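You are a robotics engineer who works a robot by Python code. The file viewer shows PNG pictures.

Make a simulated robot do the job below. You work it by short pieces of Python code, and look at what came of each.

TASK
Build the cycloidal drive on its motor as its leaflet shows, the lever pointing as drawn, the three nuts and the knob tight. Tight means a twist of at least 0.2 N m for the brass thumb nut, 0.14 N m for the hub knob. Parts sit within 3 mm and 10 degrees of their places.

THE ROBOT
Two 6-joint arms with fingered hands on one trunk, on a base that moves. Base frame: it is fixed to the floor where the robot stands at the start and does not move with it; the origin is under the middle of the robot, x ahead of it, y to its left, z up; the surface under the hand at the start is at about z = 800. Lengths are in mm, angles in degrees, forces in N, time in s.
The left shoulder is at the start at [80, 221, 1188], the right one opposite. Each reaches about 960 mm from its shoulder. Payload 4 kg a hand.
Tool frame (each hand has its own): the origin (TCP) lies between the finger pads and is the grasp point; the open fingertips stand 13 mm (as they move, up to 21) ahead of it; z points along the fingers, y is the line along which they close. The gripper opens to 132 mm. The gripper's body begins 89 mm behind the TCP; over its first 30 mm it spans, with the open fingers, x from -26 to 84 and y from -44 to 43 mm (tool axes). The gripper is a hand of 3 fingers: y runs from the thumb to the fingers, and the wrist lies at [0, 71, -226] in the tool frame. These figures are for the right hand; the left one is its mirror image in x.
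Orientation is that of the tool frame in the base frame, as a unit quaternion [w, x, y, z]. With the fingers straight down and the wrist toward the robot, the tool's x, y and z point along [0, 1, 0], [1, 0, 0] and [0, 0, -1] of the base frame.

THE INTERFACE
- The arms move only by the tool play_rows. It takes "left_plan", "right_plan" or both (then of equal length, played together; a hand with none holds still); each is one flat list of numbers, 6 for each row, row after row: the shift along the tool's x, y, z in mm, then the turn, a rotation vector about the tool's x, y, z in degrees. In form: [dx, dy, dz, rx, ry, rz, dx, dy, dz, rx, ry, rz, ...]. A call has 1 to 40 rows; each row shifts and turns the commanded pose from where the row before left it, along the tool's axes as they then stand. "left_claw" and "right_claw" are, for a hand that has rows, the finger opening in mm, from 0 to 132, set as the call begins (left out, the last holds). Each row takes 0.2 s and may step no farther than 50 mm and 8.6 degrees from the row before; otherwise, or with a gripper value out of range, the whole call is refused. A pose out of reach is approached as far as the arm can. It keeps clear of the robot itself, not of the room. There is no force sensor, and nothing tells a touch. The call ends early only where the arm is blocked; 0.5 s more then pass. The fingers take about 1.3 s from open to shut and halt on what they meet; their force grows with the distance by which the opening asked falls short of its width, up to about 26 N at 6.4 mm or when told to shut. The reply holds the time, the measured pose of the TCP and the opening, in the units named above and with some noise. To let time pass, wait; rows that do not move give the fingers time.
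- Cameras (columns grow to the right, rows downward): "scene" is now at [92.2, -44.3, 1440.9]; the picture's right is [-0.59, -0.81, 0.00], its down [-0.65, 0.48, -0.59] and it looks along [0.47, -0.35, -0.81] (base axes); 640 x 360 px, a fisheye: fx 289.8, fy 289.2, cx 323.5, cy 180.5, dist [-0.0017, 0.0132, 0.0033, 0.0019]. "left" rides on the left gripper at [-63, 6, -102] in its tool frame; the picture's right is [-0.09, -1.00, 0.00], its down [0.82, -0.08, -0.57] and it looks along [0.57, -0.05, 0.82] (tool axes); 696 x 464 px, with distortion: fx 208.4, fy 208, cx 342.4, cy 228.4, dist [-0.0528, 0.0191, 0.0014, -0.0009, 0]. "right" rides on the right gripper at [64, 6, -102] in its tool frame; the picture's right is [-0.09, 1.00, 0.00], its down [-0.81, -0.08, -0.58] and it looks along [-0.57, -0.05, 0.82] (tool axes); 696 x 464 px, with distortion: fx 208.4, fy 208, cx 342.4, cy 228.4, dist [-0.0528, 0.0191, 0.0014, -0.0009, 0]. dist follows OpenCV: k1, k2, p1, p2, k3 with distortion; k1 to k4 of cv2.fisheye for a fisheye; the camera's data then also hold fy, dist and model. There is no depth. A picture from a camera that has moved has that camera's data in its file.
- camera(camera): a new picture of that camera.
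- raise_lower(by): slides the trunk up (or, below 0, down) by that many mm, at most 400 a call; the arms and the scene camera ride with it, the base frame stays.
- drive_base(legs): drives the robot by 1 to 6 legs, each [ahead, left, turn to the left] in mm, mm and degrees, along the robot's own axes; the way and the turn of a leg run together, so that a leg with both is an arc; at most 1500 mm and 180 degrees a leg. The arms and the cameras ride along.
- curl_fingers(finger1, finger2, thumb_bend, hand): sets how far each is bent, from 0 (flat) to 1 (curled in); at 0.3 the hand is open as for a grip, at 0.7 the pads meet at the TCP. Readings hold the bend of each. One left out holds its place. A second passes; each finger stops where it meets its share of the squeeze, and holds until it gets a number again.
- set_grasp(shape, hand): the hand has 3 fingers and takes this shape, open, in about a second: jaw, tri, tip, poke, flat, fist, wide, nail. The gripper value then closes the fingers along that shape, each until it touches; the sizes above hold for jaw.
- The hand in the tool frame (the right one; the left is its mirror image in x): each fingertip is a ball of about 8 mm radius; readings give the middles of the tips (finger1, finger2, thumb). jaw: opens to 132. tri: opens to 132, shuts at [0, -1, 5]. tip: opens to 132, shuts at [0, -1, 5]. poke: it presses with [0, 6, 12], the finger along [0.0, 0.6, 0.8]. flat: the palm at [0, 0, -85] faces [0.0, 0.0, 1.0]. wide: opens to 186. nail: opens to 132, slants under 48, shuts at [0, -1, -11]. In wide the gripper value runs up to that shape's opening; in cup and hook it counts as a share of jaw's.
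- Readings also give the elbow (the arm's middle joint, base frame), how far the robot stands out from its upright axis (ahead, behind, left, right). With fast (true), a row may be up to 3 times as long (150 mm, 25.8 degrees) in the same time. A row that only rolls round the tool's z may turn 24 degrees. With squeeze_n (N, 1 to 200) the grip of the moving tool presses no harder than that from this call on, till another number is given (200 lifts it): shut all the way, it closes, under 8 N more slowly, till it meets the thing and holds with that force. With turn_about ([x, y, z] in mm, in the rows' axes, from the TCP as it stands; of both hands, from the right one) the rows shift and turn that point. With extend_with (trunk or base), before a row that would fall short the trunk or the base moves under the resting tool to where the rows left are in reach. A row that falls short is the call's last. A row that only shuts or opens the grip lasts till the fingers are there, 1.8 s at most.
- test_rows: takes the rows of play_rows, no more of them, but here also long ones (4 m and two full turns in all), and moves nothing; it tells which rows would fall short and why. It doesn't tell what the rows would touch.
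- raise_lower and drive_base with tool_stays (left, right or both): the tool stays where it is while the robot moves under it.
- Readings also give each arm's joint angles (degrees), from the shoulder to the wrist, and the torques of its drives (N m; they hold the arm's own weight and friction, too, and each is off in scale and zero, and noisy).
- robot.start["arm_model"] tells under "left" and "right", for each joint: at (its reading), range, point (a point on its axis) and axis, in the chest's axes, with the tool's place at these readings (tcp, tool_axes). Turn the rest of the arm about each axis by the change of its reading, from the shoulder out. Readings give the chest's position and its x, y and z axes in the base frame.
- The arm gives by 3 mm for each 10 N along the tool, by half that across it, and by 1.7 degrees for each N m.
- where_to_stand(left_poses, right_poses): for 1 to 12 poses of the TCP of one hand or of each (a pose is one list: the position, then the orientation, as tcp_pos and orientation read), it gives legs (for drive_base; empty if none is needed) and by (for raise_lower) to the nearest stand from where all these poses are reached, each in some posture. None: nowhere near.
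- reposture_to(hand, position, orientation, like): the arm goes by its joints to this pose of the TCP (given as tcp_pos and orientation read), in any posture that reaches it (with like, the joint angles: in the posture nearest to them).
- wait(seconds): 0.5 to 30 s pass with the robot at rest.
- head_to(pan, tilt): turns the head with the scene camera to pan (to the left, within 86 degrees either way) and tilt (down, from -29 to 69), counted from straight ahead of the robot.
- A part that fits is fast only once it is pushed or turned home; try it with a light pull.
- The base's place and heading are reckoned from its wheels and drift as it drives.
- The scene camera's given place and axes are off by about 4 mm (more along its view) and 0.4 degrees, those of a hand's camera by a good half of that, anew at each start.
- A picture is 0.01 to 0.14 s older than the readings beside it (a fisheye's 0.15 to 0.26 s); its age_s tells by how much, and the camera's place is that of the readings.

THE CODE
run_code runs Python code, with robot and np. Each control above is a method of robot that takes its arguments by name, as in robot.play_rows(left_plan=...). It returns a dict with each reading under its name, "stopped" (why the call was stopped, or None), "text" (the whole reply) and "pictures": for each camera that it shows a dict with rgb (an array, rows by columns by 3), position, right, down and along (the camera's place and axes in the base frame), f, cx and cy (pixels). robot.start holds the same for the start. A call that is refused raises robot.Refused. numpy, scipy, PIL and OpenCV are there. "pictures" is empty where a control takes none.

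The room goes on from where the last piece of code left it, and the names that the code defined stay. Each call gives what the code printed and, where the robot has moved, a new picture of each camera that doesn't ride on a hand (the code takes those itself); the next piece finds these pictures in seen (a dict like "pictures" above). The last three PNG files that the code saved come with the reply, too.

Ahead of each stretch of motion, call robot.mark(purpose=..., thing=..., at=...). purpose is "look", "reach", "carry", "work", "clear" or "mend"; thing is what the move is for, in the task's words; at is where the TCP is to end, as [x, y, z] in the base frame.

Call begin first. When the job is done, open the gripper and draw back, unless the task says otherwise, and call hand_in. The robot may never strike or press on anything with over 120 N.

Request:
begin()

```text
The code runs in /workdir/runs/start0.
t: 0.0
left_tcp_pos: [282.0, 428.8, 629.2]
left_orientation: [-0.005, 0.684, 0.686, 0.248]
left_width: 131.9
left_shape: jaw
left_bend: [0.3, 0.3, 0.3]
left_fingertips: [[-11.8, 73.7, 4.3], [11.8, 74.1, 5.3], [0.2, -75.5, 4.3]]
left_joint angles: [33.2, -23.4, 0.0, 123.5, -27.5, -106.2, -32.4]
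left_joint torques: [0.06, 1.04, -0.18, 7.91, -0.34, 0.07, -0.01]
left_elbow: [-15.9, 159.6, 827.9]
right_tcp_pos: [234.6, -340.7, 1255.2]
right_orientation: [0.0, 0.707, 0.707, -0.001]
right_width: 132.0
right_shape: jaw
right_bend: [0.3, 0.3, 0.3]
right_fingertips: [[12.5, 73.8, 4.8], [-12.0, 73.4, 4.8], [0.7, -74.8, 3.9]]
right_joint angles: [28.0, 79.8, 0.0, 127.3, 19.5, 115.1, -13.6]
right_joint torques: [0.82, 16.72, 0.54, -3.51, 0.11, -0.58, 0.0]
right_elbow: [412.3, -396.0, 1158.1]
trunk travel left (down, up): [-441.0, 399.0]
robot x, y, heading: [-3.0, -0.3, 0.2]
stands out: [496.0, 290.0, 447.0, 472.0]
chest position: [2.1, -1.0, 1188.1]
chest axes: [[1.0, 0.0, -0.0016], [0.0, 1.0, 0.0006], [0.0016, -0.0006, 1.0]]
head pan, tilt: [-36.0, 53.9]
at 0 s; pictures: scene
```

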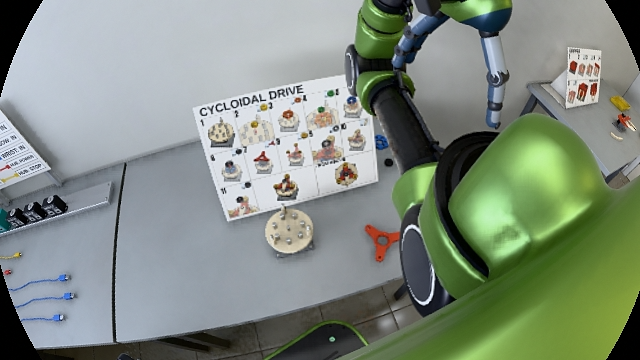

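```python
import numpy as np, cv2, json
from PIL import Image
print({k:v for k,v in robot.start.items() if k not in ('pictures','text')})
def save(p,name,scale=1,crop=None):
    im=Image.fromarray(p['rgb'])
    if crop: im=im.crop(crop)
    if scale!=1: im=im.resize((int(im.width*scale),int(im.height*scale)),Image.LANCZOS)
    im.save(name)
for c in ['scene','left','right']:
    r=robot.camera(camera=c)
    p=r['pictures'][c]
    print(c,{k:v for k,v in p.items() if k!='rgb'})
    save(p,c+'.png',2)
```

```text
{'stopped': None, 't': 0.0, 'left_tcp_pos': [282.0, 428.8, 629.2], 'left_orientation': [-0.005, 0.684, 0.686, 0.248], 'left_width': 131.9, 'left_shape': 'jaw', 'left_bend': [0.3, 0.3, 0.3], 'left_fingertips': [[-11.8, 73.7, 4.3], [11.8, 74.1, 5.3], [0.2, -75.5, 4.3]], 'left_joint angles': [33.2, -23.4, 0.0, 123.5, -27.5, -106.2, -32.4], 'left_joint torques': [0.06, 1.04, -0.18, 7.91, -0.34, 0.07, -0.01], 'left_elbow': [-15.9, 159.6, 827.9], 'right_tcp_pos': [234.6, -340.7, 1255.2], 'right_orientation': [0.0, 0.707, 0.707, -0.001], 'right_width': 132.0, 'right_shape': 'jaw', 'right_bend': [0.3, 0.3, 0.3], 'right_fingertips': [[12.5, 73.8, 4.8], [-12.0, 73.4, 4.8], [0.7, -74.8, 3.9]], 'right_joint angles': [28.0, 79.8, 0.0, 127.3, 19.5, 115.1, -13.6], 'right_joint torques': [0.82, 16.72, 0.54, -3.51, 0.11, -0.58, 0.0], 'right_elbow': [412.3, -396.0, 1158.1], 'trunk travel left (down, up)': [-441.0, 399.0], 'robot x, y, heading': [-3.0, -0.3, 0.2], 'stands out': [496.0, 290.0, 447.0, 472.0], 'chest position': [2.1, -1.0, 1188.1], 'chest axes': [[1.0, 0.0, -0.0016], [0.0, 1.0, 0.0006], [0.0016, -0.0006, 1.0]], 'head pan, tilt': [-36.0, 53.9], 'arm_model': {'left': {'at': [33.17, -23.41, 0.0, 123.5, -27.52, -106.16, -32.35], 'range': [[-107.0, 107.0], [-66.0, 124.0],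 [0.0, 0.0], [2.0, 147.0], [-164.0, 164.0], [-115.0, 115.0], [-172.0, 172.0]], 'point': [[77.9, 221.6, 103.7], [78.1, 221.5, 0.1], [40.8, 197.0, -103.2], [-16.9, 158.8, -359.2], [78.9, 221.4, -377.3], [270.5, 346.7, -336.3], [246.2, 367.9, -398.4]], 'axis': [[-0.0016, 0.0006, 1.0], [0.5472, -0.837, 0.0014], [0.0, 0.0, 0.0], [0.5472, -0.837, 0.0014], [-0.8238, -0.5388, -0.1762], [0.5538, -0.6983, -0.4536], [0.3459, -0.3026, 0.8881]], 'slides': [False, False, False, False, False, False, False], 'tcp': [280.0, 428.6, -557.9], 'tool_axes': [[-0.0625, 0.937, 0.3436], [0.9395, -0.0609, 0.3371], [0.3368, 0.3439, -0.8765]]}, 'right': {'at': [28.04, 79.77, 0.0, 127.26, 19.55, 115.07, -13.6], 'range': [[-107.0, 107.0], [-66.0, 124.0], [0.0, 0.0], [2.0, 147.0], [-164.0, 164.0], [-115.0, 115.0], [-172.0, 172.0]], 'point': [[77.9, -220.1, 104.0], [78.1, -220.1, 0.4], [175.8, -272.2, -19.4], [409.8, -396.8, -28.2], [395.5, -389.2, 86.5], [301.9, -339.4, 293.5], [256.9, -339.5, 239.8]], 'axis': [[0.0016, -0.0006, -1.0], [-0.4701, -0.8826, -0.0002], [0.0, 0.0, 0.0], [-0.4701, -0.8826, -0.0002], [-0.4026, 0.2142, 0.89], [-0.1803, -0.9717, 0.1523], [-0.6423, -0.001, -0.7665]], 'slides': [False, False, False, False, False, False, False], 'tcp': [231.3, -339.7, 67.8], 'tool_axes': [[0.0001, 1.0, -0.0014], [1.0, -0.0001, 0.0006], [0.0006, -0.0014, -1.0]]}}}
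scene {'position': array([  92.2,  -44.3, 1440.9]), 'right': array([-5.883e-01, -8.087e-01,  5.000e-04]), 'down': array([-0.6545,  0.4757, -0.5877]), 'along': array([ 0.475 , -0.346 , -0.8091]), 'f': 289.8, 'cx': 323.5, 'cy': 180.5, 'fy': 289.2, 'dist': array([-0.0017,  0.0132,  0.0033,  0.0019]), 'model': 'fisheye', 'age_s': 0.226}
left {'position': array([258.1, 333.4, 699.2]), 'right': array([-0.9307, -0.0261, -0.3648]), 'down': array([-0.3138,  0.5692,  0.7599]), 'along': array([ 0.1878,  0.8218, -0.538 ]), 'f': 208.4, 'cx': 342.4, 'cy': 228.4, 'fy': 208.0, 'dist': array([-0.0528,  0.0191,  0.0014, -0.0009,  0.    ]), 'model': 'radial', 'age_s': 0.036}
right {'position': array([ 241. , -278.3, 1356.6]), 'right': array([ 0.9958, -0.0923, -0.0024]), 'down': array([-0.074 , -0.8138,  0.5764]), 'along': array([-0.0551, -0.5737, -0.8172]), 'f': 208.4, 'cx': 342.4, 'cy': 228.4, 'fy': 208.0, 'dist': array([-0.0528,  0.0191,  0.0014, -0.0009,  0.    ]), 'model': 'radial', 'age_s': 0.044}
at 0 s; pictures: scene.png, left.png, right.png
```

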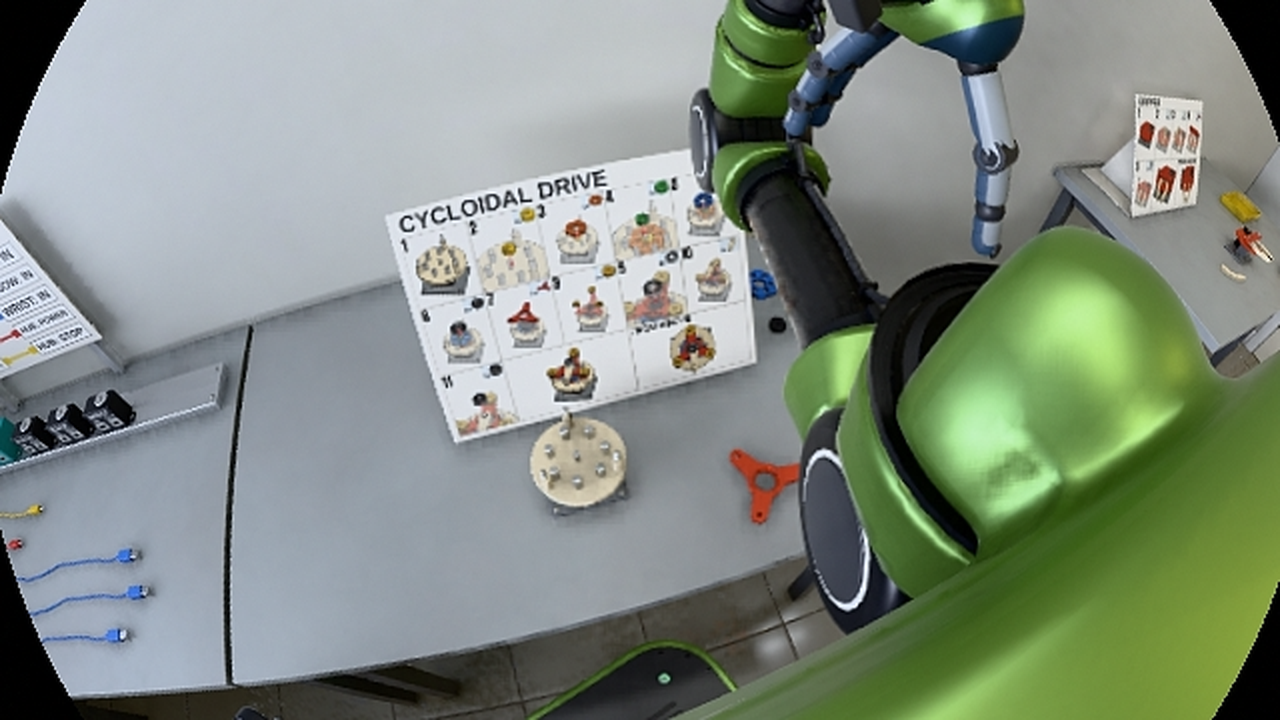

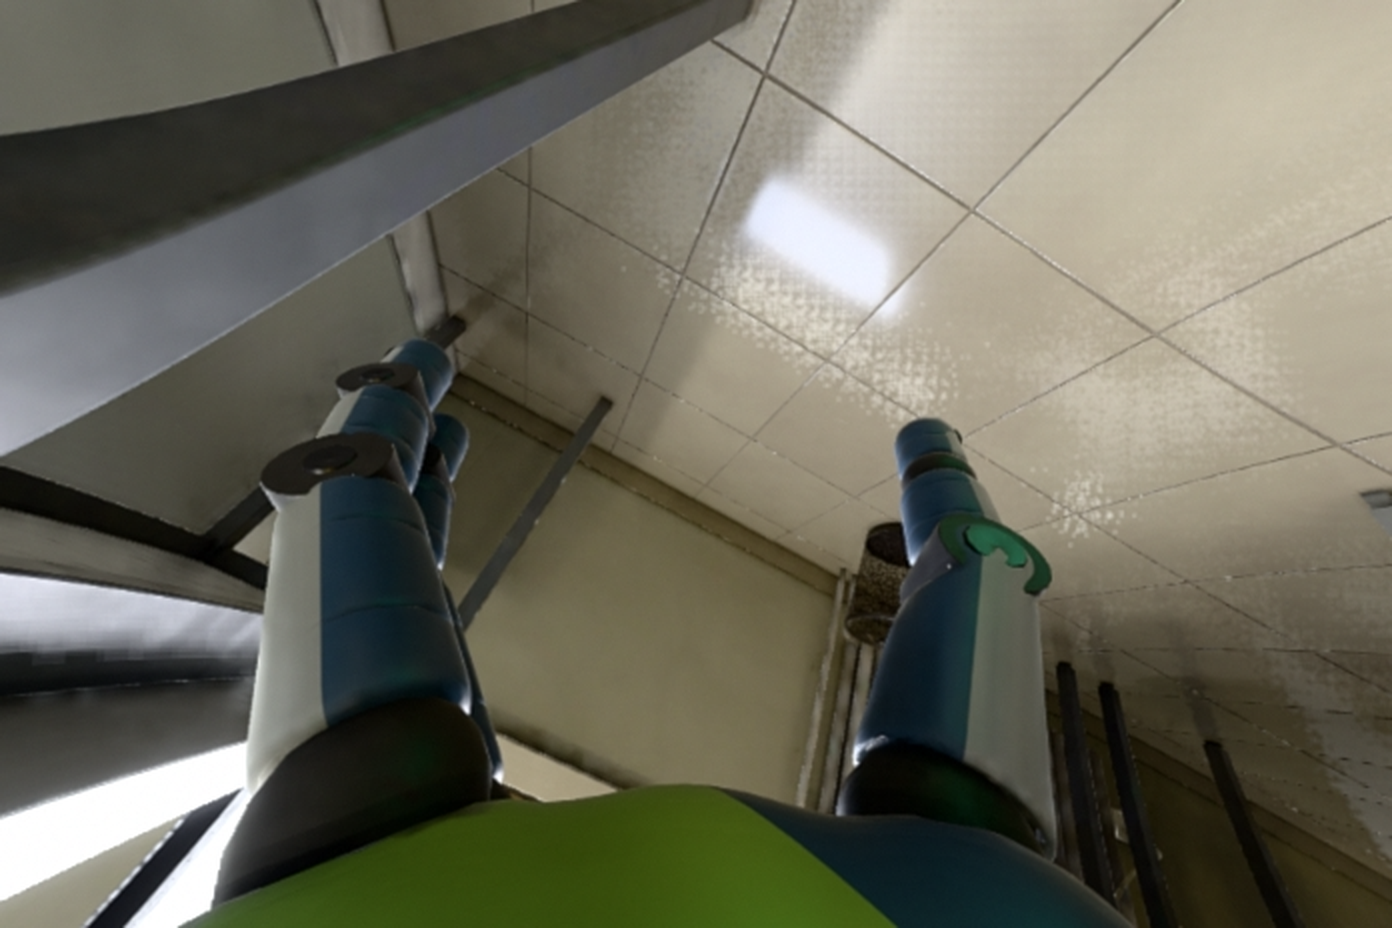

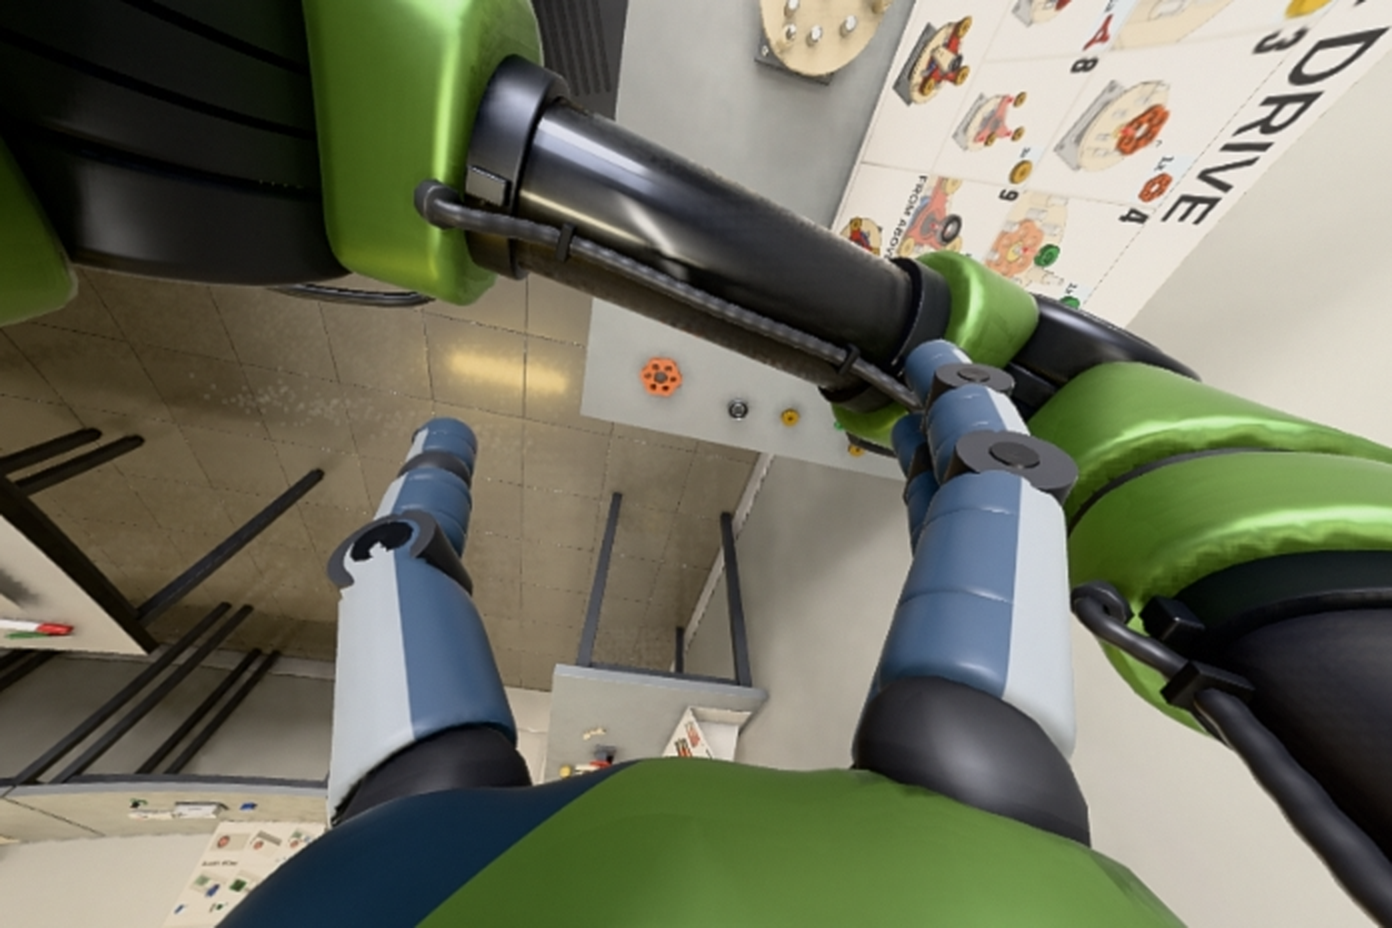

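```python
from scipy.spatial.transform import Rotation as Rot
def KD(p):
    K=np.array([[p['f'],0,p['cx']],[0,p.get('fy',p['f']),p['cy']],[0,0,1.]])
    return K,np.array(p['dist'],float)
def Rc(p):
    R=np.array([p['right'],p['down'],p['along']],float).T
    u,s,vt=np.linalg.svd(R); return u@vt
def rays(p,uv):
    uv=np.array(uv,float).reshape(-1,1,2); K,D=KD(p)
    if p['model']=='fisheye': n=cv2.fisheye.undistortPoints(uv,K,D.reshape(4,1))
    else: n=cv2.undistortPointsIter(uv,K,D,None,None,(cv2.TERM_CRITERIA_COUNT|cv2.TERM_CRITERIA_EPS,100,1e-9))
    n=n.reshape(-1,2); d=np.c_[n,np.ones(len(n))]@Rc(p).T
    return d/np.linalg.norm(d,axis=1,keepdims=True)
def onz(p,uv,z):
    d=rays(p,uv); o=np.array(p['position'],float)
    r=o+d*((z-o[2])/d[:,2])[:,None]
    return r[0] if np.ndim(uv)==1 else r
def proj(p,X):
    X=np.array(X,float); one=X.ndim==1; X=X.reshape(-1,3)
    c=(X-np.array(p['position'],float))@Rc(p); K,D=KD(p)
    if p['model']=='fisheye':
        r=np.hypot(c[:,0],c[:,1])+1e-9; th=np.arctan2(r,c[:,2])
        td=th*(1+D[0]*th**2+D[1]*th**4+D[2]*th**6+D[3]*th**8)
        x=c[:,0]/r*td; y=c[:,1]/r*td
    else:
        z=np.maximum(c[:,2],1e-3); a=c[:,0]/z; b=c[:,1]/z; r2=a*a+b*b
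        k=1+D[0]*r2+D[1]*r2**2+D[4]*r2**3
        x=a*k+2*D[2]*a*b+D[3]*(r2+2*a*a); y=b*k+D[2]*(r2+2*b*b)+2*D[3]*a*b
    u=np.c_[K[0,0]*x+K[0,2],K[1,1]*y+K[1,2]]
    return u[0] if one else u
def tri(obs):
    A=np.zeros((3,3)); b=np.zeros(3)
    for p,uv in obs:
        d=rays(p,uv)[0]; M=np.eye(3)-np.outer(d,d); A+=M; b+=M@np.array(p['position'],float)
    X=np.linalg.solve(A,b)
    return X,[np.round(proj(p,X)-np.array(uv),1) for p,uv in obs]
def snap(c,n=6):
    ps=[robot.camera(camera=c)['pictures'][c] for i in range(n)]
    p=dict(ps[-1]); p['rgb']=np.mean([q['rgb'].astype(np.float32) for q in ps],0).round().astype(np.uint8)
    for k in ['position','right','down','along']: p[k]=np.mean([q[k] for q in ps],0)
    return p
def warp(p,o,eu,ev,w,h,res):
    # plane picture: o top-left, eu right, ev down, res mm/px
    U,V=np.meshgrid(np.arange(int(w/res))*res,np.arange(int(h/res))*res)
    X=np.array(o,float)+U[...,None]*np.array(eu,float)+V[...,None]*np.array(ev,float)
    m=proj(p,X.reshape(-1,3)).reshape(U.shape+(2,)).astype(np.float32)
    return cv2.remap(p['rgb'],m[...,0],m[...,1],cv2.INTER_CUBIC)
def top(p,cx,cy,z,half=60,res=0.15,name=None,grid=10):
    # top view: up=+x, left=+y
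    im=warp(p,[cx+half,cy+half,z],[0,-1,0],[-1,0,0],2*half,2*half,res).copy()
    if grid:
        for g in np.arange(np.ceil((cy-half)/grid)*grid,cy+half,grid):
            u=int(round((cy+half-g)/res)); cv2.line(im,(u,0),(u,12),(0,0,255),1); cv2.putText(im,'%d'%g,(u-14,24),0,0.38,(0,0,255),1)
        for g in np.arange(np.ceil((cx-half)/grid)*grid,cx+half,grid):
            v=int(round((cx+half-g)/res)); cv2.line(im,(0,v),(12,v),(0,0,255),1); cv2.putText(im,'%d'%g,(14,v+4),0,0.38,(0,0,255),1)
    if name: Image.fromarray(im).save(name)
    return im
def zoom(p,box,s,name,step=10):
    x0,y0,x1,y1=box
    im=cv2.resize(p['rgb'][y0:y1,x0:x1],None,fx=s,fy=s,interpolation=cv2.INTER_CUBIC)
    if step:
        for x in range((x0//step+1)*step,x1,step):
            u=int((x-x0+.5)*s); cv2.line(im,(u,0),(u,8),(255,0,255),1); cv2.putText(im,str(x),(u-12,20),0,0.38,(255,0,255),1)
        for y in range((y0//step+1)*step,y1,step):
            v=int((y-y0+.5)*s); cv2.line(im,(0,v),(8,v),(255,0,255),1); cv2.putText(im,str(y),(10,v+4),0,0.38,(255,0,255),1)
    if name: Image.fromarray(im).save(name)
    return im
S0=snap('scene',12); R0=snap('right',8)
zoom(S0,(185,65,405,275),6,'a.png')
zoom(R0,(360,0,696,170),4,'b.png')
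for n,uv in dict(motor=(289,240),lever=(382,240),blue=(380,142),black=(388,162),lbl=(228,221),lbr=(378,181),edge1=(115,342),edge2=(400,278),back=(125,163)).items(): print(n,onz(S0,uv,800).round())
for n,uv in dict(orange=(330,188),bearing=(369,205),y1=(395,208),green=(419,213),y2=(428,225),corner=(291,206),lbl=(418,112)).items(): print(n,onz(R0,uv,800).round())
```

```text
motor [ 373. -146.  800.]
lever [ 239. -328.  800.]
blue [ 485. -546.  800.]
black [ 412. -510.  800.]
lbl [509. -43. 800.]
lbr [ 379. -439.  800.]
edge1 [373. 377. 800.]
edge2 [ 139. -297.  800.]
back [929. 189. 800.]
orange [ 181. -524.  800.]
bearing [ 292. -590.  800.]
y1 [ 371. -607.  800.]
green [ 447. -632.  800.]
y2 [ 482. -681.  800.]
corner [  55. -571.  800.]
lbl [ 414. -347.  800.]
at 0 s; pictures: a.png, b.png
```

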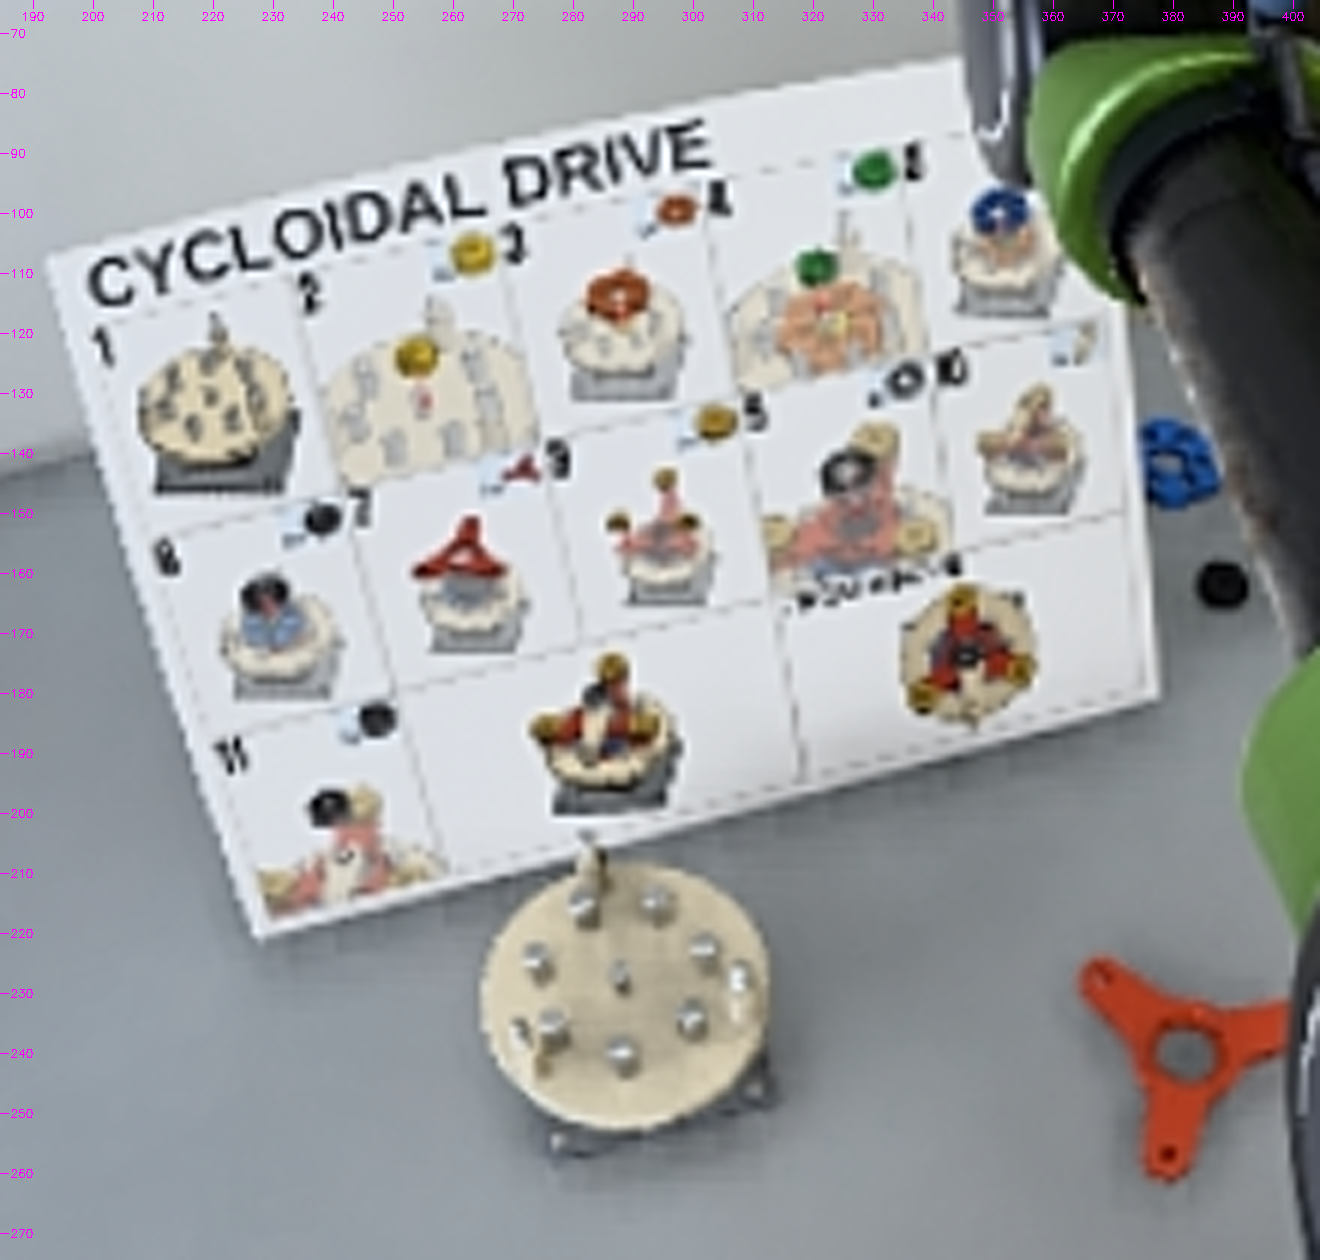

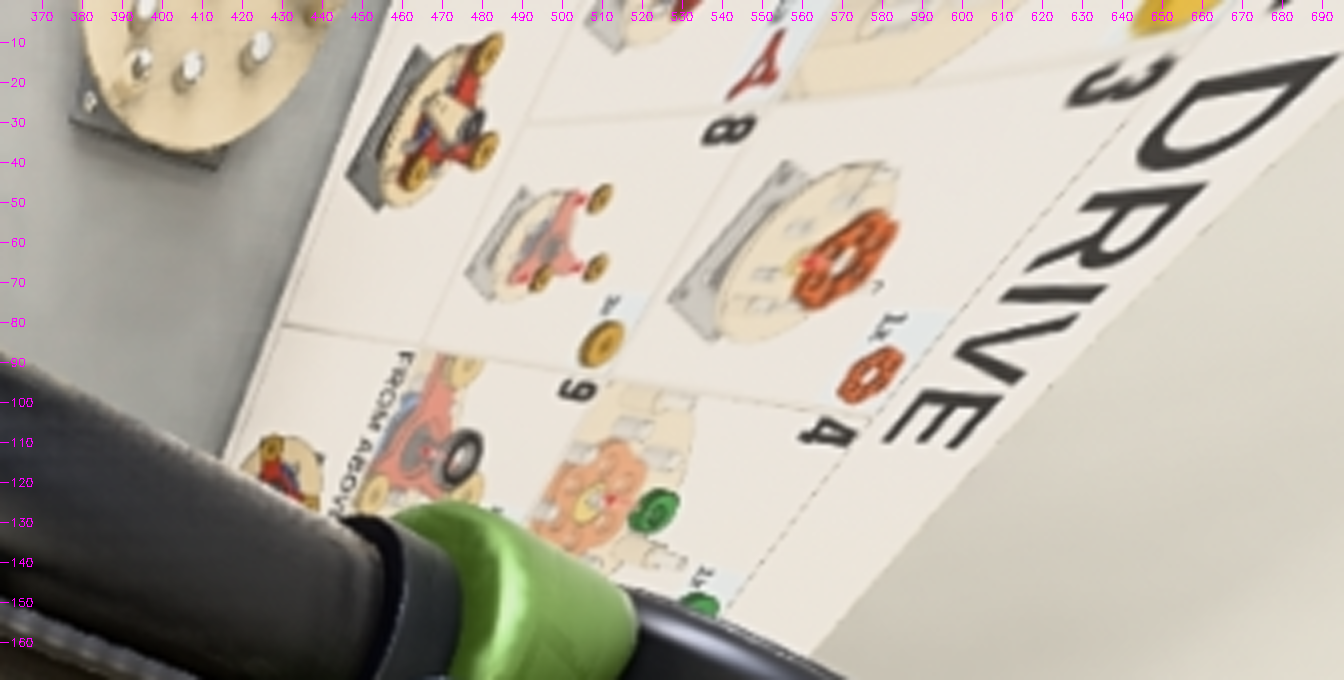

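```python
from scipy.optimize import least_squares
AM=robot.start['arm_model']
def q2R(q): return Rot.from_quat([q[1],q[2],q[3],q[0]]).as_matrix()
def R2q(R):
    x,y,z,w=Rot.from_matrix(R).as_quat(); return [float(w),float(x),float(y),float(z)]
def fk(q,hand='right',pts=False):
    m=AM[hand]; R=np.eye(3); t=np.zeros(3); P=[]
    for i in range(7):
        pt=np.array(m['point'][i]); P.append(R@pt+t)
        if i==2: continue
        a=np.array(m['axis'][i]); a=a/np.linalg.norm(a)
        Ri=Rot.from_rotvec(a*np.radians(q[i]-m['at'][i])).as_matrix()
        t=t+R@(pt-Ri@pt); R=R@Ri
    T=R@np.array(m['tcp'])+t; Rt=R@np.array(m['tool_axes']).T
    return (T,Rt,np.array(P)) if pts else (T,Rt)
IDX=[0,1,3,4,5,6]
def ik(pos,R,q0,chest,Rch=np.eye(3),hand='right'):
    pc=Rch.T@(np.array(pos,float)-chest); Rq=Rch.T@R
    rg=np.array(AM[hand]['range'])[IDX]
    def f(x):
        q=np.zeros(7); q[IDX]=x; T,Rt=fk(q,hand)
        return np.r_[T-pc,200*Rot.from_matrix(Rq.T@Rt).as_rotvec()]
    x0=np.clip(np.array(q0,float)[IDX],rg[:,0]+.01,rg[:,1]-.01)
    s=least_squares(f,x0,bounds=(rg[:,0],rg[:,1]),xtol=1e-6,ftol=1e-6,max_nfev=60)
    q=np.zeros(7); q[IDX]=s.x
    return q,np.linalg.norm(s.fun)
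def Rdown(yaw,tilt=0):
    # yaw = heading of tool y in the base frame
    a=np.radians(yaw); y=np.array([np.cos(a),np.sin(a),0]); z=np.array([0,0,-1.]); x=np.cross(y,z)
    return np.c_[x,y,z]
# leaflet points
def s2(u,v): return (185+u/6-.5,65+v/6-.5)
def r2(u,v): return (360+u/4-.5,v/4-.5)
L={}
for n,a,b in [('n3',(515,245),(1120,85)),('n4',(718,200),(828,432)),('n8',(558,460),(728,130)),('n9',(756,413),(577,390)),('orange',(677,210),(871,375)),('nut',(714,422),(601,343)),('green',(817,267),(654,510)),('brg',(846,472),(461,457)),('nutL',(545,731),(486,55)),('pinA',(692,1018),(191,68)),('pinB',(704,948),(258,47)),('screw',(757,1088),(90,100))]:
    X,e=tri([(S0,s2(*a)),(R0,r2(*b))]); L[n]=X; print(n,X.round(1),e)
P=np.array([L[k] for k in ['n3','n4','n8','n9','orange','nut','green','brg','nutL']]); c=P.mean(0); nrm=np.linalg.svd(P-c)[2][2]; print(c,nrm,(P-c)@nrm)
def onpl(p,uv,c,n):
    d=rays(p,uv)[0]; o=np.array(p['position']); return o+d*((c-o)@n)/(d@n)
for uv in [(47,255),(258,942),(1160,697),(960,60)]: print(onpl(S0,s2(*uv),c,nrm).round())
print(onz(S0,[(20,345),(115,342),(200,333),(300,309),(400,278)],800).round())
```

```text
n3 [ 588.7 -252.8 1017.3] [array([-0. , -0.1]), array([-0.3,  0.1])]
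n4 [ 563.5 -331.4 1016.4] [array([0.2, 0.3]), array([ 0.8, -0.2])]
n8 [ 544.4 -237.8  940.4] [array([0.3, 0.4]), array([ 1.2, -0.6])]
n9 [ 519.1 -317.   940.1] [array([0.4, 0.3]), array([ 0.9, -0.3])]
orange [ 568.2 -315.  1016.5] [array([0.1, 0.2]), array([ 0.6, -0.1])]
nut [ 523.8 -300.1  940.5] [array([0.6, 0.5]), array([ 1.5, -0.5])]
green [ 534.9 -359.   986.7] [array([0.3, 0.3]), array([ 0.8, -0.2])]
brg [ 492.1 -343.7  910.7] [array([0.6, 0.5]), array([ 1.2, -0.5])]
nutL [ 499.1 -191.4  841.2] [array([0.6, 0.5]), array([ 1.4, -0.9])]
pinA [ 375.6 -176.7  794.8] [array([-0.7, -0.4]), array([-1. ,  0.8])]
pinB [ 384.6 -185.   844.6] [array([-3.4, -2.6]), array([-5.9,  4. ])]
screw [ 330.  -182.   795.7] [array([0.8, 0.4]), array([ 1. , -0.9])]
[ 537.09840771 -294.24249455  956.65736597] [ 0.81593229 -0.26683435 -0.51288783] [-0.06772488  0.80269098 -0.74413559 -0.17388536  0.21667442 -0.96552474
  0.09111804  0.07807935  0.76270779]
[ 664.  -90. 1053.]
[515. -41. 790.]
[ 384. -445.  791.]
[ 549. -440. 1051.]
[[ 508.  739.  800.]
 [ 373.  377.  800.]
 [ 290.  151.  800.]
 [ 218.  -73.  800.]
 [ 139. -297.  800.]]
at 0 s; pictures: none, as the robot has not moved
```

```python
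np.set_printoptions(suppress=True,precision=2,linewidth=200)
chest0=np.array([2.1,-1,1188.1])
def sweep(pos,dz,yaws=range(0,360,30),dx=0,dy=0):
    ch=chest0+[dx,dy,dz]
    for yaw in yaws:
        out=[]
        for q0 in ([0,0,0,100,0,60,0],[0,0,0,100,0,-60,0],[0,0,0,100,90,60,90],[0,0,0,100,-90,60,-90],[0,0,0,100,90,-60,-90],[0,0,0,100,-90,-60,90],[0,0,0,100,0,60,160],[0,0,0,100,0,60,-160],[0,0,0,100,0,-60,160],[0,0,0,100,0,-60,-160]):
            q,e=ik(pos,Rdown(yaw),q0,ch)
            if e<1 and not any(np.abs(q-o).max()<2 for o in out): out.append(q)
        print(yaw,[(q[IDX].round().astype(int).tolist(),int(fk(q,pts=True)[2][3][2]+ch[2])) for q in out])
for dz in [100,250]:
    print('dz',dz); sweep([365,-145,850],dz)
```

```text
dz 100
0 []
30 []
60 []
90 []
120 [([-29, -9, 133, 135, 115, 65], 912), ([-29, -9, 133, -45, -115, -115], 912)]
150 [([-27, -14, 138, 147, 98, 44], 915), ([-27, -14, 138, -33, -98, -136], 915)]
180 [([-20, -18, 141, -12, -85, -164], 920)]
210 [([-10, -18, 141, 13, -85, 164], 920)]
240 [([-3, -14, 138, -147, 98, -44], 915), ([-3, -14, 138, 33, -98, 136], 915)]
270 [([-1, -9, 133, -135, 115, -65], 912), ([-1, -9, 133, 45, -115, 115], 912)]
300 []
330 []
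dz 250
0 []
30 []
60 []
90 [([-27, -9, 108, 141, 114, 106], 1062), ([-27, -9, 108, -39, -114, -74], 1062)]
120 [([-29, -15, 113, 140, 95, 84], 1066), ([-29, -15, 113, -40, -95, -96], 1066)]
150 [([-27, -20, 117, 146, 75, 59], 1073), ([-27, -20, 117, -34, -75, -121], 1073)]
180 [([-20, -24, 119, -15, -58, -157], 1080)]
210 [([-10, -24, 119, 15, -58, 157], 1080)]
240 [([-3, -20, 117, -146, 75, -59], 1073), ([-3, -20, 117, 34, -75, 121], 1073)]
270 [([-1, -15, 113, -140, 95, -84], 1066), ([-1, -15, 113, 40, -95, 96], 1066)]
300 [([-3, -9, 108, -141, 114, -106], 1062), ([-3, -9, 108, 39, -114, 74], 1062)]
330 []
at 0 s; pictures: none, as the robot has not moved
```

```python
r=robot.camera(camera='right'); print([k for k in r.keys()]); print(r['text'][:600])
def quick(pos,dz,yaws,q0):
    q=np.array(q0,float); ch=chest0+[0,0,dz]
    for y in yaws:
        q,e=ik(pos,Rdown(y),q,ch); print('  ',y,q[IDX].round(),round(e,1),'elbow',(fk(q,pts=True)[2][3]+ch).round())
for dz in [300,390]:
    print(dz,'look'); quick([420,-230,980],dz,[130,110,90,72,60],[0,0,0,100,140,90,90])
    print(dz,'motor'); quick([365,-145,870],dz,[160,130,100,70,40,10,-20,-50,-80,-110,-140],[0,0,0,100,140,90,90])
    print(dz,'far'); quick([482,-681,800],dz,[100,120,140,170,200,230],[40,30,0,50,0,-40,170])
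    print(dz,'y1'); quick([371,-607,800],dz,[100,70,40,10,-20,-50,-80,-110,-140],[40,30,0,50,140,60,70])
```

```text
['stopped', 'text', 'taken', 'pictures']
taken
300 look
   130 [ -9. -11. 123. 147.  89.  53.] 0.0 elbow [  47. -227. 1113.]
   110 [-10.  -7. 119. 140. 101.  68.] 0.0 elbow [  70. -223. 1112.]
   90 [-10.  -4. 116. 137. 113.  83.] 0.0 elbow [  94. -219. 1112.]
   72 [ -8.  -5. 115. 139. 115.  97.] 29.5 elbow [  86. -221. 1112.]
   60 [ -6.  -7. 116. 143. 115. 107.] 51.4 elbow [  74. -222. 1112.]
300 motor
   160 [-25. -22. 113. 150.  64.  52.] 0.0 elbow [ -13. -264. 1126.]
   130 [-29. -17. 109. 141.  85.  80.] 0.0 elbow [  18. -256. 1118.]
   100 [-28. -11. 104. 141. 104. 102.] 0.0 elbow [  50. -238. 1113.]
   70 [-24.  -9. 102. 149. 115. 125.] 16.3 elbow [  63. -229. 1112.]
   40 [-18. -11. 102. 164. 115. 152.] 50.6 elbow [  47. -232. 1113.]
   10 [-18. -12. 102. 164. 115. 172.] 97.3 elbow [  43. -233. 1114.]
   -20 [ -8. -12. 103. 164. 115. 172.] 170.1 elbow [  38. -228. 1114.]
   -50 [  2. -14. 105. 164. 115. 172.] 250.9 elbow [  24. -219. 1116.]
   -80 [ 15. -19. 110. 164. 115. 172.] 332.1 elbow [  -0. -199. 1121.]
   -110 [107. -60. 124. 164. 115. 146.] 293.7 elbow [ 170.   71. 1267.]
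   -140 [107. -61. 124. 164. 115. 161.] 341.8 elbow [ 171.   74. 1272.]
300 far
   100 [ 54.  46.   2.  29.  -4. 172.] 72.9 elbow [ 255. -460. 1255.]
   120 [ 51.  48.   2.  15. -10. 172.] 30.2 elbow [ 271. -459. 1266.]
   140 [ 50.  49.   2.  29. -14. 144.] 5.4 elbow [ 277. -456. 1270.]
   170 [ 53.  44.  12.  49. -35. 100.] 2.7 elbow [ 253. -453. 1247.]
   200 [ 55.  45.  12.  49. -53.  76.] 21.1 elbow [ 249. -461. 1252.]
   230 [ 55.  46.  12.  41. -67.  56.] 41.0 elbow [ 252. -464. 1257.]
300 y1
   100 [ 49.   8.  72. 153.  48.  44.] 0.0 elbow [ 141. -289. 1123.]
   70 [ 45.  13.  65. 140.  65.  78.] 0.0 elbow [ 165. -307. 1132.]
   40 [ 45.  20.  55. 140.  82. 104.] 0.0 elbow [ 197. -336. 1149.]
   10 [ 46.  28.  43. 148.  95. 128.] 0.0 elbow [ 225. -372. 1175.]
   -20 [ 49.  36.  28. 162. 100. 154.] 0.0 elbow [ 246. -411. 1209.]
   -50 [ 49.  32.  36. 164. 106. 172.] 61.4 elbow [ 233. -398. 1193.]
   -80 [ 53.  27.  48. 164. 113. 172.] 149.0 elbow [ 204. -386. 1173.]
   -110 [ 58.  25.  53. 164. 115. 172.] 241.7 elbow [ 184. -385. 1166.]
   -140 [ 62.  23.  56. 164. 115. 172.] 336.2 elbow [ 165. -382. 1159.]
390 look
   130 [ -9. -13. 109. 146.  76.  61.] 0.0 elbow [  35. -229. 1204.]
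   110 [-10.  -9. 106. 141.  89.  78.] 0.0 elbow [  57. -226. 1202.]
   90 [-10.  -6. 103. 140. 102.  93.] 0.0 elbow [  82. -221. 1202.]
   72 [ -9.  -2.  99. 142. 113. 107.] 0.0 elbow [ 102. -218. 1202.]
   60 [ -7.  -2.  98. 145. 115. 116.] 13.0 elbow [ 103. -218. 1202.]
390 motor
   160 [-25. -19.  95. 145.  52.  61.] 0.0 elbow [   4. -257. 1211.]
   130 [-29. -14.  92. 139.  73.  89.] 0.0 elbow [  33. -247. 1205.]
   100 [-28.  -9.  87. 142.  92. 111.] 0.0 elbow [  64. -230. 1202.]
   70 [-25.  -4.  82. 152. 107. 133.] 0.0 elbow [  92. -216. 1202.]
   40 [-20.  -1.  79. 164. 115. 157.] 8.2 elbow [ 110. -211. 1203.]
   10 [-17.  -1.  78. 164. 115. 172.] 82.2 elbow [ 110. -212. 1203.]
   -20 [ -8.  -2.  80. 164. 115. 172.] 163.9 elbow [ 104. -218. 1202.]
   -50 [  3.  -5.  83. 164. 115. 172.] 248.1 elbow [  88. -222. 1202.]
   -80 [ 16.  -9.  88. 164. 115. 172.] 331.2 elbow [  59. -215. 1202.]
   -110 [107. -66.  85. 164.  25. 169.] 286.5 elbow [ 176.   92. 1391.]
   -140 [107. -66.  84. 164.  23. 172.] 335.1 elbow [ 176.   92. 1391.]
390 far
   100 [ 46.  37.  12. 114.  21.  92.] 52.4 elbow [ 260. -407. 1304.]
   120 [ 48.  37.  12. 123.   8.  66.] 47.5 elbow [ 253. -411. 1303.]
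   140 [ 50.  37.  12.  52.  -7. 121.] 47.3 elbow [ 246. -417. 1302.]
   170 [ 52.  38.  12.  65. -26.  82.] 55.3 elbow [ 238. -427. 1305.]
   200 [ 54.  39.  12.  56. -42.  65.] 70.1 elbow [ 236. -435. 1310.]
   230 [ 54.  40.  12.  44. -56.  49.] 86.8 elbow [ 240. -439. 1316.]
390 y1
   100 [ 49.  17.  43. 139.  31.  62.] 0.0 elbow [ 176. -330. 1231.]
   70 [ 45.  24.  30. 129.  48.  98.] 0.0 elbow [ 214. -357. 1253.]
   40 [ 45.  35.  12. 133.  60. 125.] 10.9 elbow [ 255. -395. 1293.]
   10 [ 47.  36.  12. 146.  71. 141.] 27.5 elbow [ 255. -405. 1299.]
   -20 [ 49.  37.  12. 162.  78. 159.] 39.0 elbow [ 249. -417. 1304.]
   -50 [ 51.  36.  15. 164.  82. 172.] 79.6 elbow [ 240. -416. 1298.]
   -80 [ 55.  31.  27. 164.  90. 172.] 166.0 elbow [ 211. -404. 1276.]
   -110 [ 59.  27.  37. 164.  97. 172.] 257.9 elbow [ 186. -394. 1261.]
   -140 [ 63.  24.  45. 164. 103. 172.] 350.8 elbow [ 164. -386. 1250.]
at 0 s; pictures: none, as the robot has not moved
```

```python
U=np.array([0.951,-0.309,0]); V=np.array([0.309,0.951,0])
CAMP=np.array([64,6,-102.])
Rl=Rot.from_rotvec(-V*np.radians(15)).as_matrix()@Rdown(76)
Pl=np.array([455,-243,975.])
print(Rl, Pl+Rl@CAMP)
q,e=ik(Pl,Rl,[-10,0,0,110,-40,-100,-90],chest0+[0,0,300]); print(q,e)
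LC,LN=c.copy(),nrm.copy()
print('clear to leaflet',[round(float((LC-(Pl+Rl@np.array(t)))@LN)) for t in ([0,75,13],[0,-75,13],[-28,75,0])])
robot.mark(purpose='look',thing='leaflet',at=Pl.tolist())
r=robot.raise_lower(by=300); print(r['text'])
```

```text
[[-0.94  0.24  0.25]
 [ 0.23  0.97 -0.08]
 [-0.26 -0.02 -0.97]] [ 371.33 -214.21 1056.89]
[ -10.94   -4.64    0.    114.32  -46.05 -109.86  -75.97] 7.602056772285491e-13
clear to leaflet [85, 77, 74]
t: 4.1
left_tcp_pos: [281.7, 428.3, 928.4]
left_orientation: [-0.005, 0.685, 0.685, 0.247]
left_width: 131.9
left_shape: jaw
left_bend: [0.3, 0.3, 0.3]
left_fingertips: [[-11.8, 73.7, 4.3], [11.8, 74.1, 5.3], [0.2, -75.5, 4.3]]
left_joint angles: [33.2, -23.4, 0.0, 123.3, -27.6, -106.1, -32.3]
left_joint torques: [0.7, 1.28, -0.06, 8.01, -0.32, -0.01, -0.03]
left_elbow: [-17.4, 156.8, 1128.9]
right_tcp_pos: [235.9, -342.3, 1553.2]
right_orientation: [0.0, 0.707, 0.707, -0.002]
right_width: 132.0
right_shape: jaw
right_bend: [0.3, 0.3, 0.3]
right_fingertips: [[12.5, 73.8, 4.8], [-12.0, 73.4, 4.8], [0.7, -74.8, 3.9]]
right_joint angles: [28.0, 79.6, 0.0, 127.4, 19.5, 115.0, -13.6]
right_joint torques: [0.55, 17.04, 0.31, -3.8, 0.02, -0.65, 0.01]
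right_elbow: [411.9, -396.3, 1457.8]
trunk travel left (down, up): [-741.0, 99.0]
robot x, y, heading: [-3.0, -0.3, 0.2]
stands out: [496.0, 290.0, 447.0, 472.0]
chest position: [3.4, -1.0, 1488.1]
chest axes: [[1.0, 0.0, -0.0017], [0.0, 1.0, 0.0006], [0.0017, -0.0006, 1.0]]
head pan, tilt: [-36.0, 53.9]
at 4 s; pictures: scene
```

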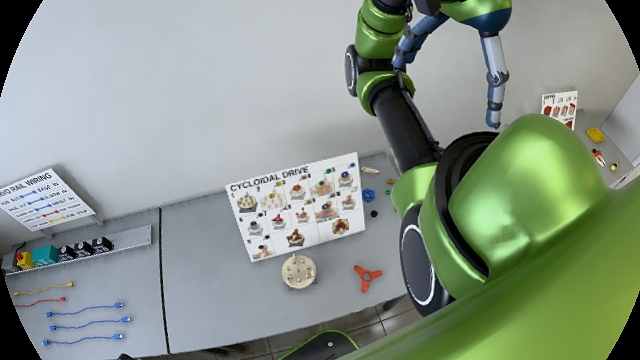

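```python
S1=snap('scene',12); R1=snap('right',6)
save(R1,'a.png',2)
ch=np.array(r['chest position']); qa=np.array(r['right_joint angles'])
def pathcheck(qa,qb,ch):
    Ta=fk(qa)[0]; Tb=fk(qb)[0]; d=(Tb-Ta)/np.linalg.norm(Tb-Ta)
    for s in np.linspace(0,1,11):
        T,Rt,P=fk(qa+(qb-qa)*s,pts=True); off=np.linalg.norm((T-Ta)-((T-Ta)@d)*d); T=T+ch
        print(round(s,1),T.round(),'u',round(T@U),'off',round(off),'leaf',round((LC-T)@LN))
pathcheck(qa,q,ch)
```

```text
0.0 [ 235. -340. 1555.] u 328 off 0 leaf 541
0.1 [ 187. -288. 1587.] u 267 off 67 leaf 610
0.2 [ 189. -246. 1662.] u 256 off 111 leaf 659
0.3 [ 257. -221. 1740.] u 312 off 168 leaf 650
0.4 [ 382. -211. 1777.] u 429 off 265 leaf 569
0.5 [ 534. -209. 1740.] u 572 off 373 leaf 427
0.6 [ 664. -209. 1622.] u 696 off 441 leaf 260
0.7 [ 731. -210. 1443.] u 760 off 432 leaf 114
0.8 [ 712. -217. 1247.] u 744 off 340 leaf 27
0.9 [ 611. -229. 1080.] u 652 off 183 leaf 21
1.0 [ 456. -243.  975.] u 509 off 0 leaf 89
at 4 s; pictures: a.png
```

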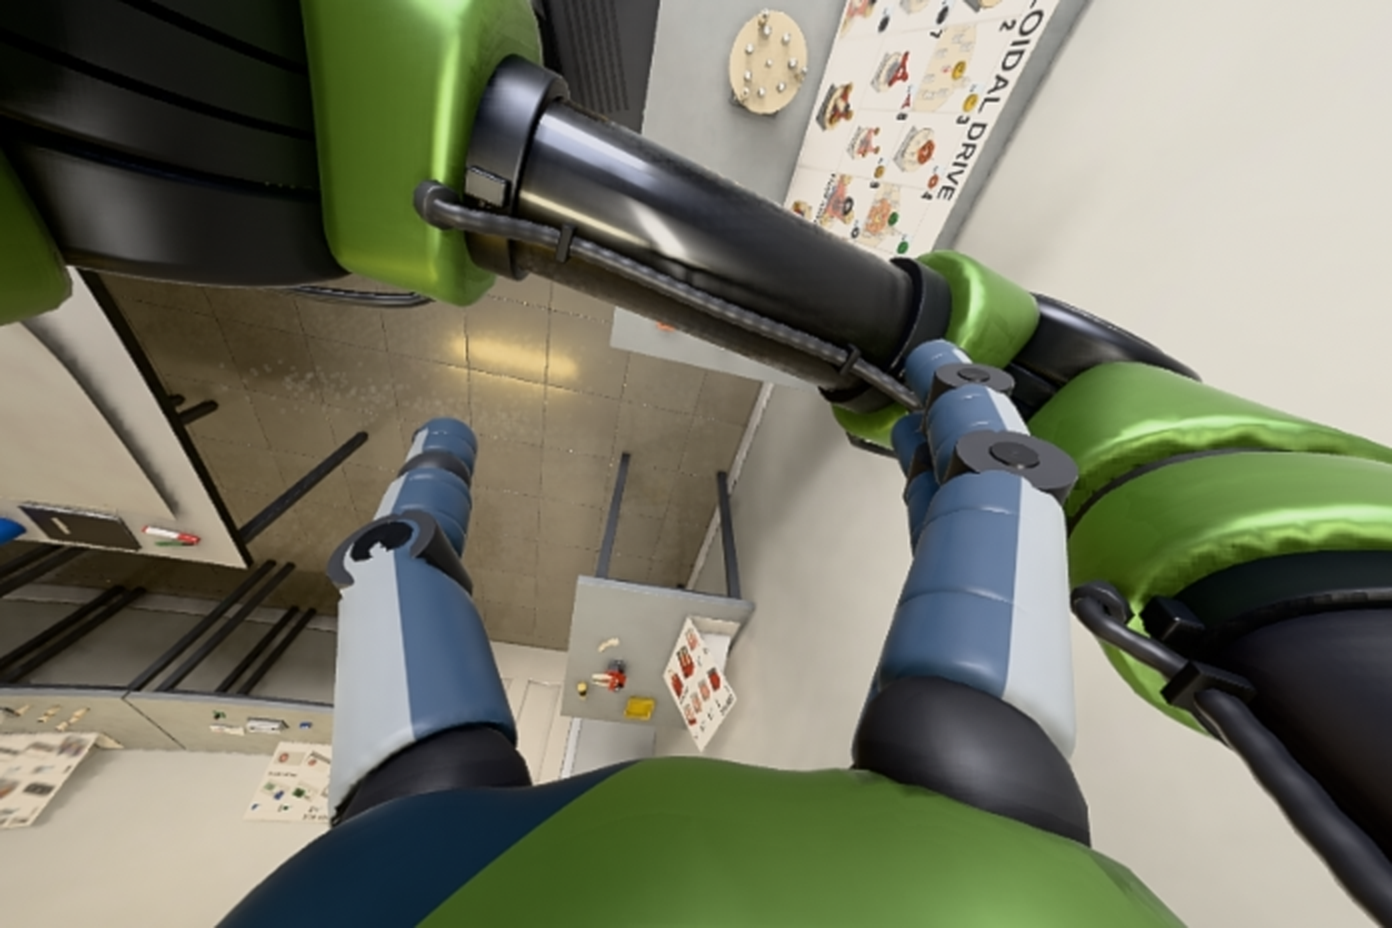

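```python
Rm=Rot.from_rotvec(-V*np.radians(28)).as_matrix()@Rdown(84)
Pm=np.array([345,-265,1090.])
qm,e=ik(Pm,Rm,q,ch); print(qm,e,(LC-Pm)@LN)
robot.mark(purpose='look',thing='leaflet and parts',at=Pm.tolist())
try:
    r=robot.reposture_to(hand='right',position=Pm.tolist(),orientation=R2q(Rm),like=qm.tolist()); print(r['text'])
    R2=snap('right',6); save(R2,'a.png',2)
except robot.Refused as ex: print('refused',ex)
```

```text
[ -19.33  -25.5     0.    147.    -56.9  -109.05  -80.46] 2.7116472057389363 232.9320099319837
refused it found no way there; nothing moved
at 4 s; pictures: scene
```

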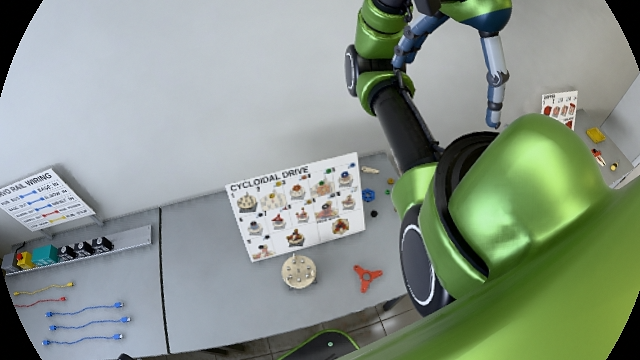

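```python
qA,e=ik(Pl,Rl,[-10,0,0,110,134,100,100],ch); print(qA,e)
pathcheck(qa,qA,ch)
Rm=Rot.from_rotvec(-V*np.radians(20)).as_matrix()@Rdown(88)
Pm=np.array([400,-275,1040.])
qm,e=ik(Pm,Rm,qA,ch); print(qm,e,(LC-Pm)@LN)
pathcheck(qa,qm,ch)
```

```text
[-10.97  -4.83   0.   114.52 133.94 109.87 104.04] 4.810110734129834e-13
0.0 [ 235. -340. 1555.] u 328 off 0 leaf 541
0.1 [ 249. -384. 1535.] u 356 off 47 leaf 507
0.2 [ 280. -424. 1511.] u 398 off 95 leaf 459
0.3 [ 326. -454. 1480.] u 450 off 141 leaf 398
0.4 [ 381. -468. 1436.] u 507 off 178 leaf 327
0.5 [ 437. -464. 1378.] u 559 off 203 leaf 253
0.6 [ 484. -441. 1306.] u 597 off 208 leaf 183
0.7 [ 514. -401. 1225.] u 613 off 190 leaf 128
0.8 [ 521. -350. 1139.] u 604 off 148 leaf 92
0.9 [ 501. -295. 1054.] u 568 off 83 leaf 79
1.0 [ 455. -243.  975.] u 508 off 0 leaf 90
[ -9.24 -16.19   0.   134.21 130.16 102.96  89.74] 3.734132964617016e-13 159.74299902314687
0.0 [ 235. -340. 1555.] u 328 off 0 leaf 541
0.1 [ 243. -380. 1526.] u 348 off 43 leaf 509
0.2 [ 263. -416. 1497.] u 379 off 84 leaf 468
0.3 [ 295. -446. 1463.] u 418 off 121 leaf 417
0.4 [ 335. -463. 1422.] u 462 off 151 leaf 358
0.5 [ 378. -464. 1371.] u 503 off 170 leaf 296
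0.6 [ 417. -449. 1310.] u 535 off 173 leaf 238
0.7 [ 443. -418. 1243.] u 550 off 159 leaf 191
0.8 [ 450. -376. 1172.] u 544 off 124 leaf 159
0.9 [ 436. -326. 1102.] u 516 off 70 leaf 149
1.0 [ 400. -275. 1040.] u 465 off 0 leaf 160
at 4 s; pictures: none, as the robot has not moved
```

```python
robot.mark(purpose='look',thing='leaflet and parts',at=Pm.tolist())
try:
    r=robot.reposture_to(hand='right',position=Pm.tolist(),orientation=R2q(Rm),like=qm.tolist()); print(r['text'])
    R2=snap('right',6); save(R2,'a.png',2)
    S2=snap('scene',10); zoom(S2,(260,130,500,330),5,'b.png')
except robot.Refused as ex: print('refused',ex)
```

```text
t: 9.0
left_tcp_pos: [281.2, 429.1, 929.0]
left_orientation: [-0.005, 0.685, 0.685, 0.248]
left_width: 131.9
left_shape: jaw
left_bend: [0.3, 0.3, 0.3]
left_fingertips: [[-11.8, 73.7, 4.3], [11.8, 74.1, 5.3], [0.2, -75.5, 4.3]]
left_joint angles: [33.1, -23.3, 0.0, 123.4, -27.6, -106.2, -32.3]
left_joint torques: [0.12, 1.16, -0.25, 7.84, -0.31, 0.05, -0.01]
left_elbow: [-17.7, 161.3, 1128.2]
right_tcp_pos: [398.7, -274.5, 1040.4]
right_orientation: [0.165, 0.018, 0.985, -0.053]
right_width: 132.0
right_shape: jaw
right_bend: [0.3, 0.3, 0.3]
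right_fingertips: [[12.5, 73.8, 4.8], [-12.0, 73.4, 4.8], [0.7, -74.8, 3.9]]
right_joint angles: [-9.3, -15.8, 0.0, 134.1, 129.8, 103.2, 89.7]
right_joint torques: [0.66, 2.69, 0.44, 5.99, -0.57, -0.34, 0.0]
right_elbow: [13.1, -233.5, 1116.9]
trunk travel left (down, up): [-741.0, 99.0]
robot x, y, heading: [-3.0, -0.3, 0.2]
stands out: [427.0, 290.0, 448.0, 362.0]
chest position: [1.0, 0.3, 1487.7]
chest axes: [[1.0, 0.0, -0.0008], [0.0, 1.0, -0.0001], [0.0008, 0.0001, 1.0]]
head pan, tilt: [-36.0, 53.9]
at 9 s; pictures: scene, a.png, b.png
```

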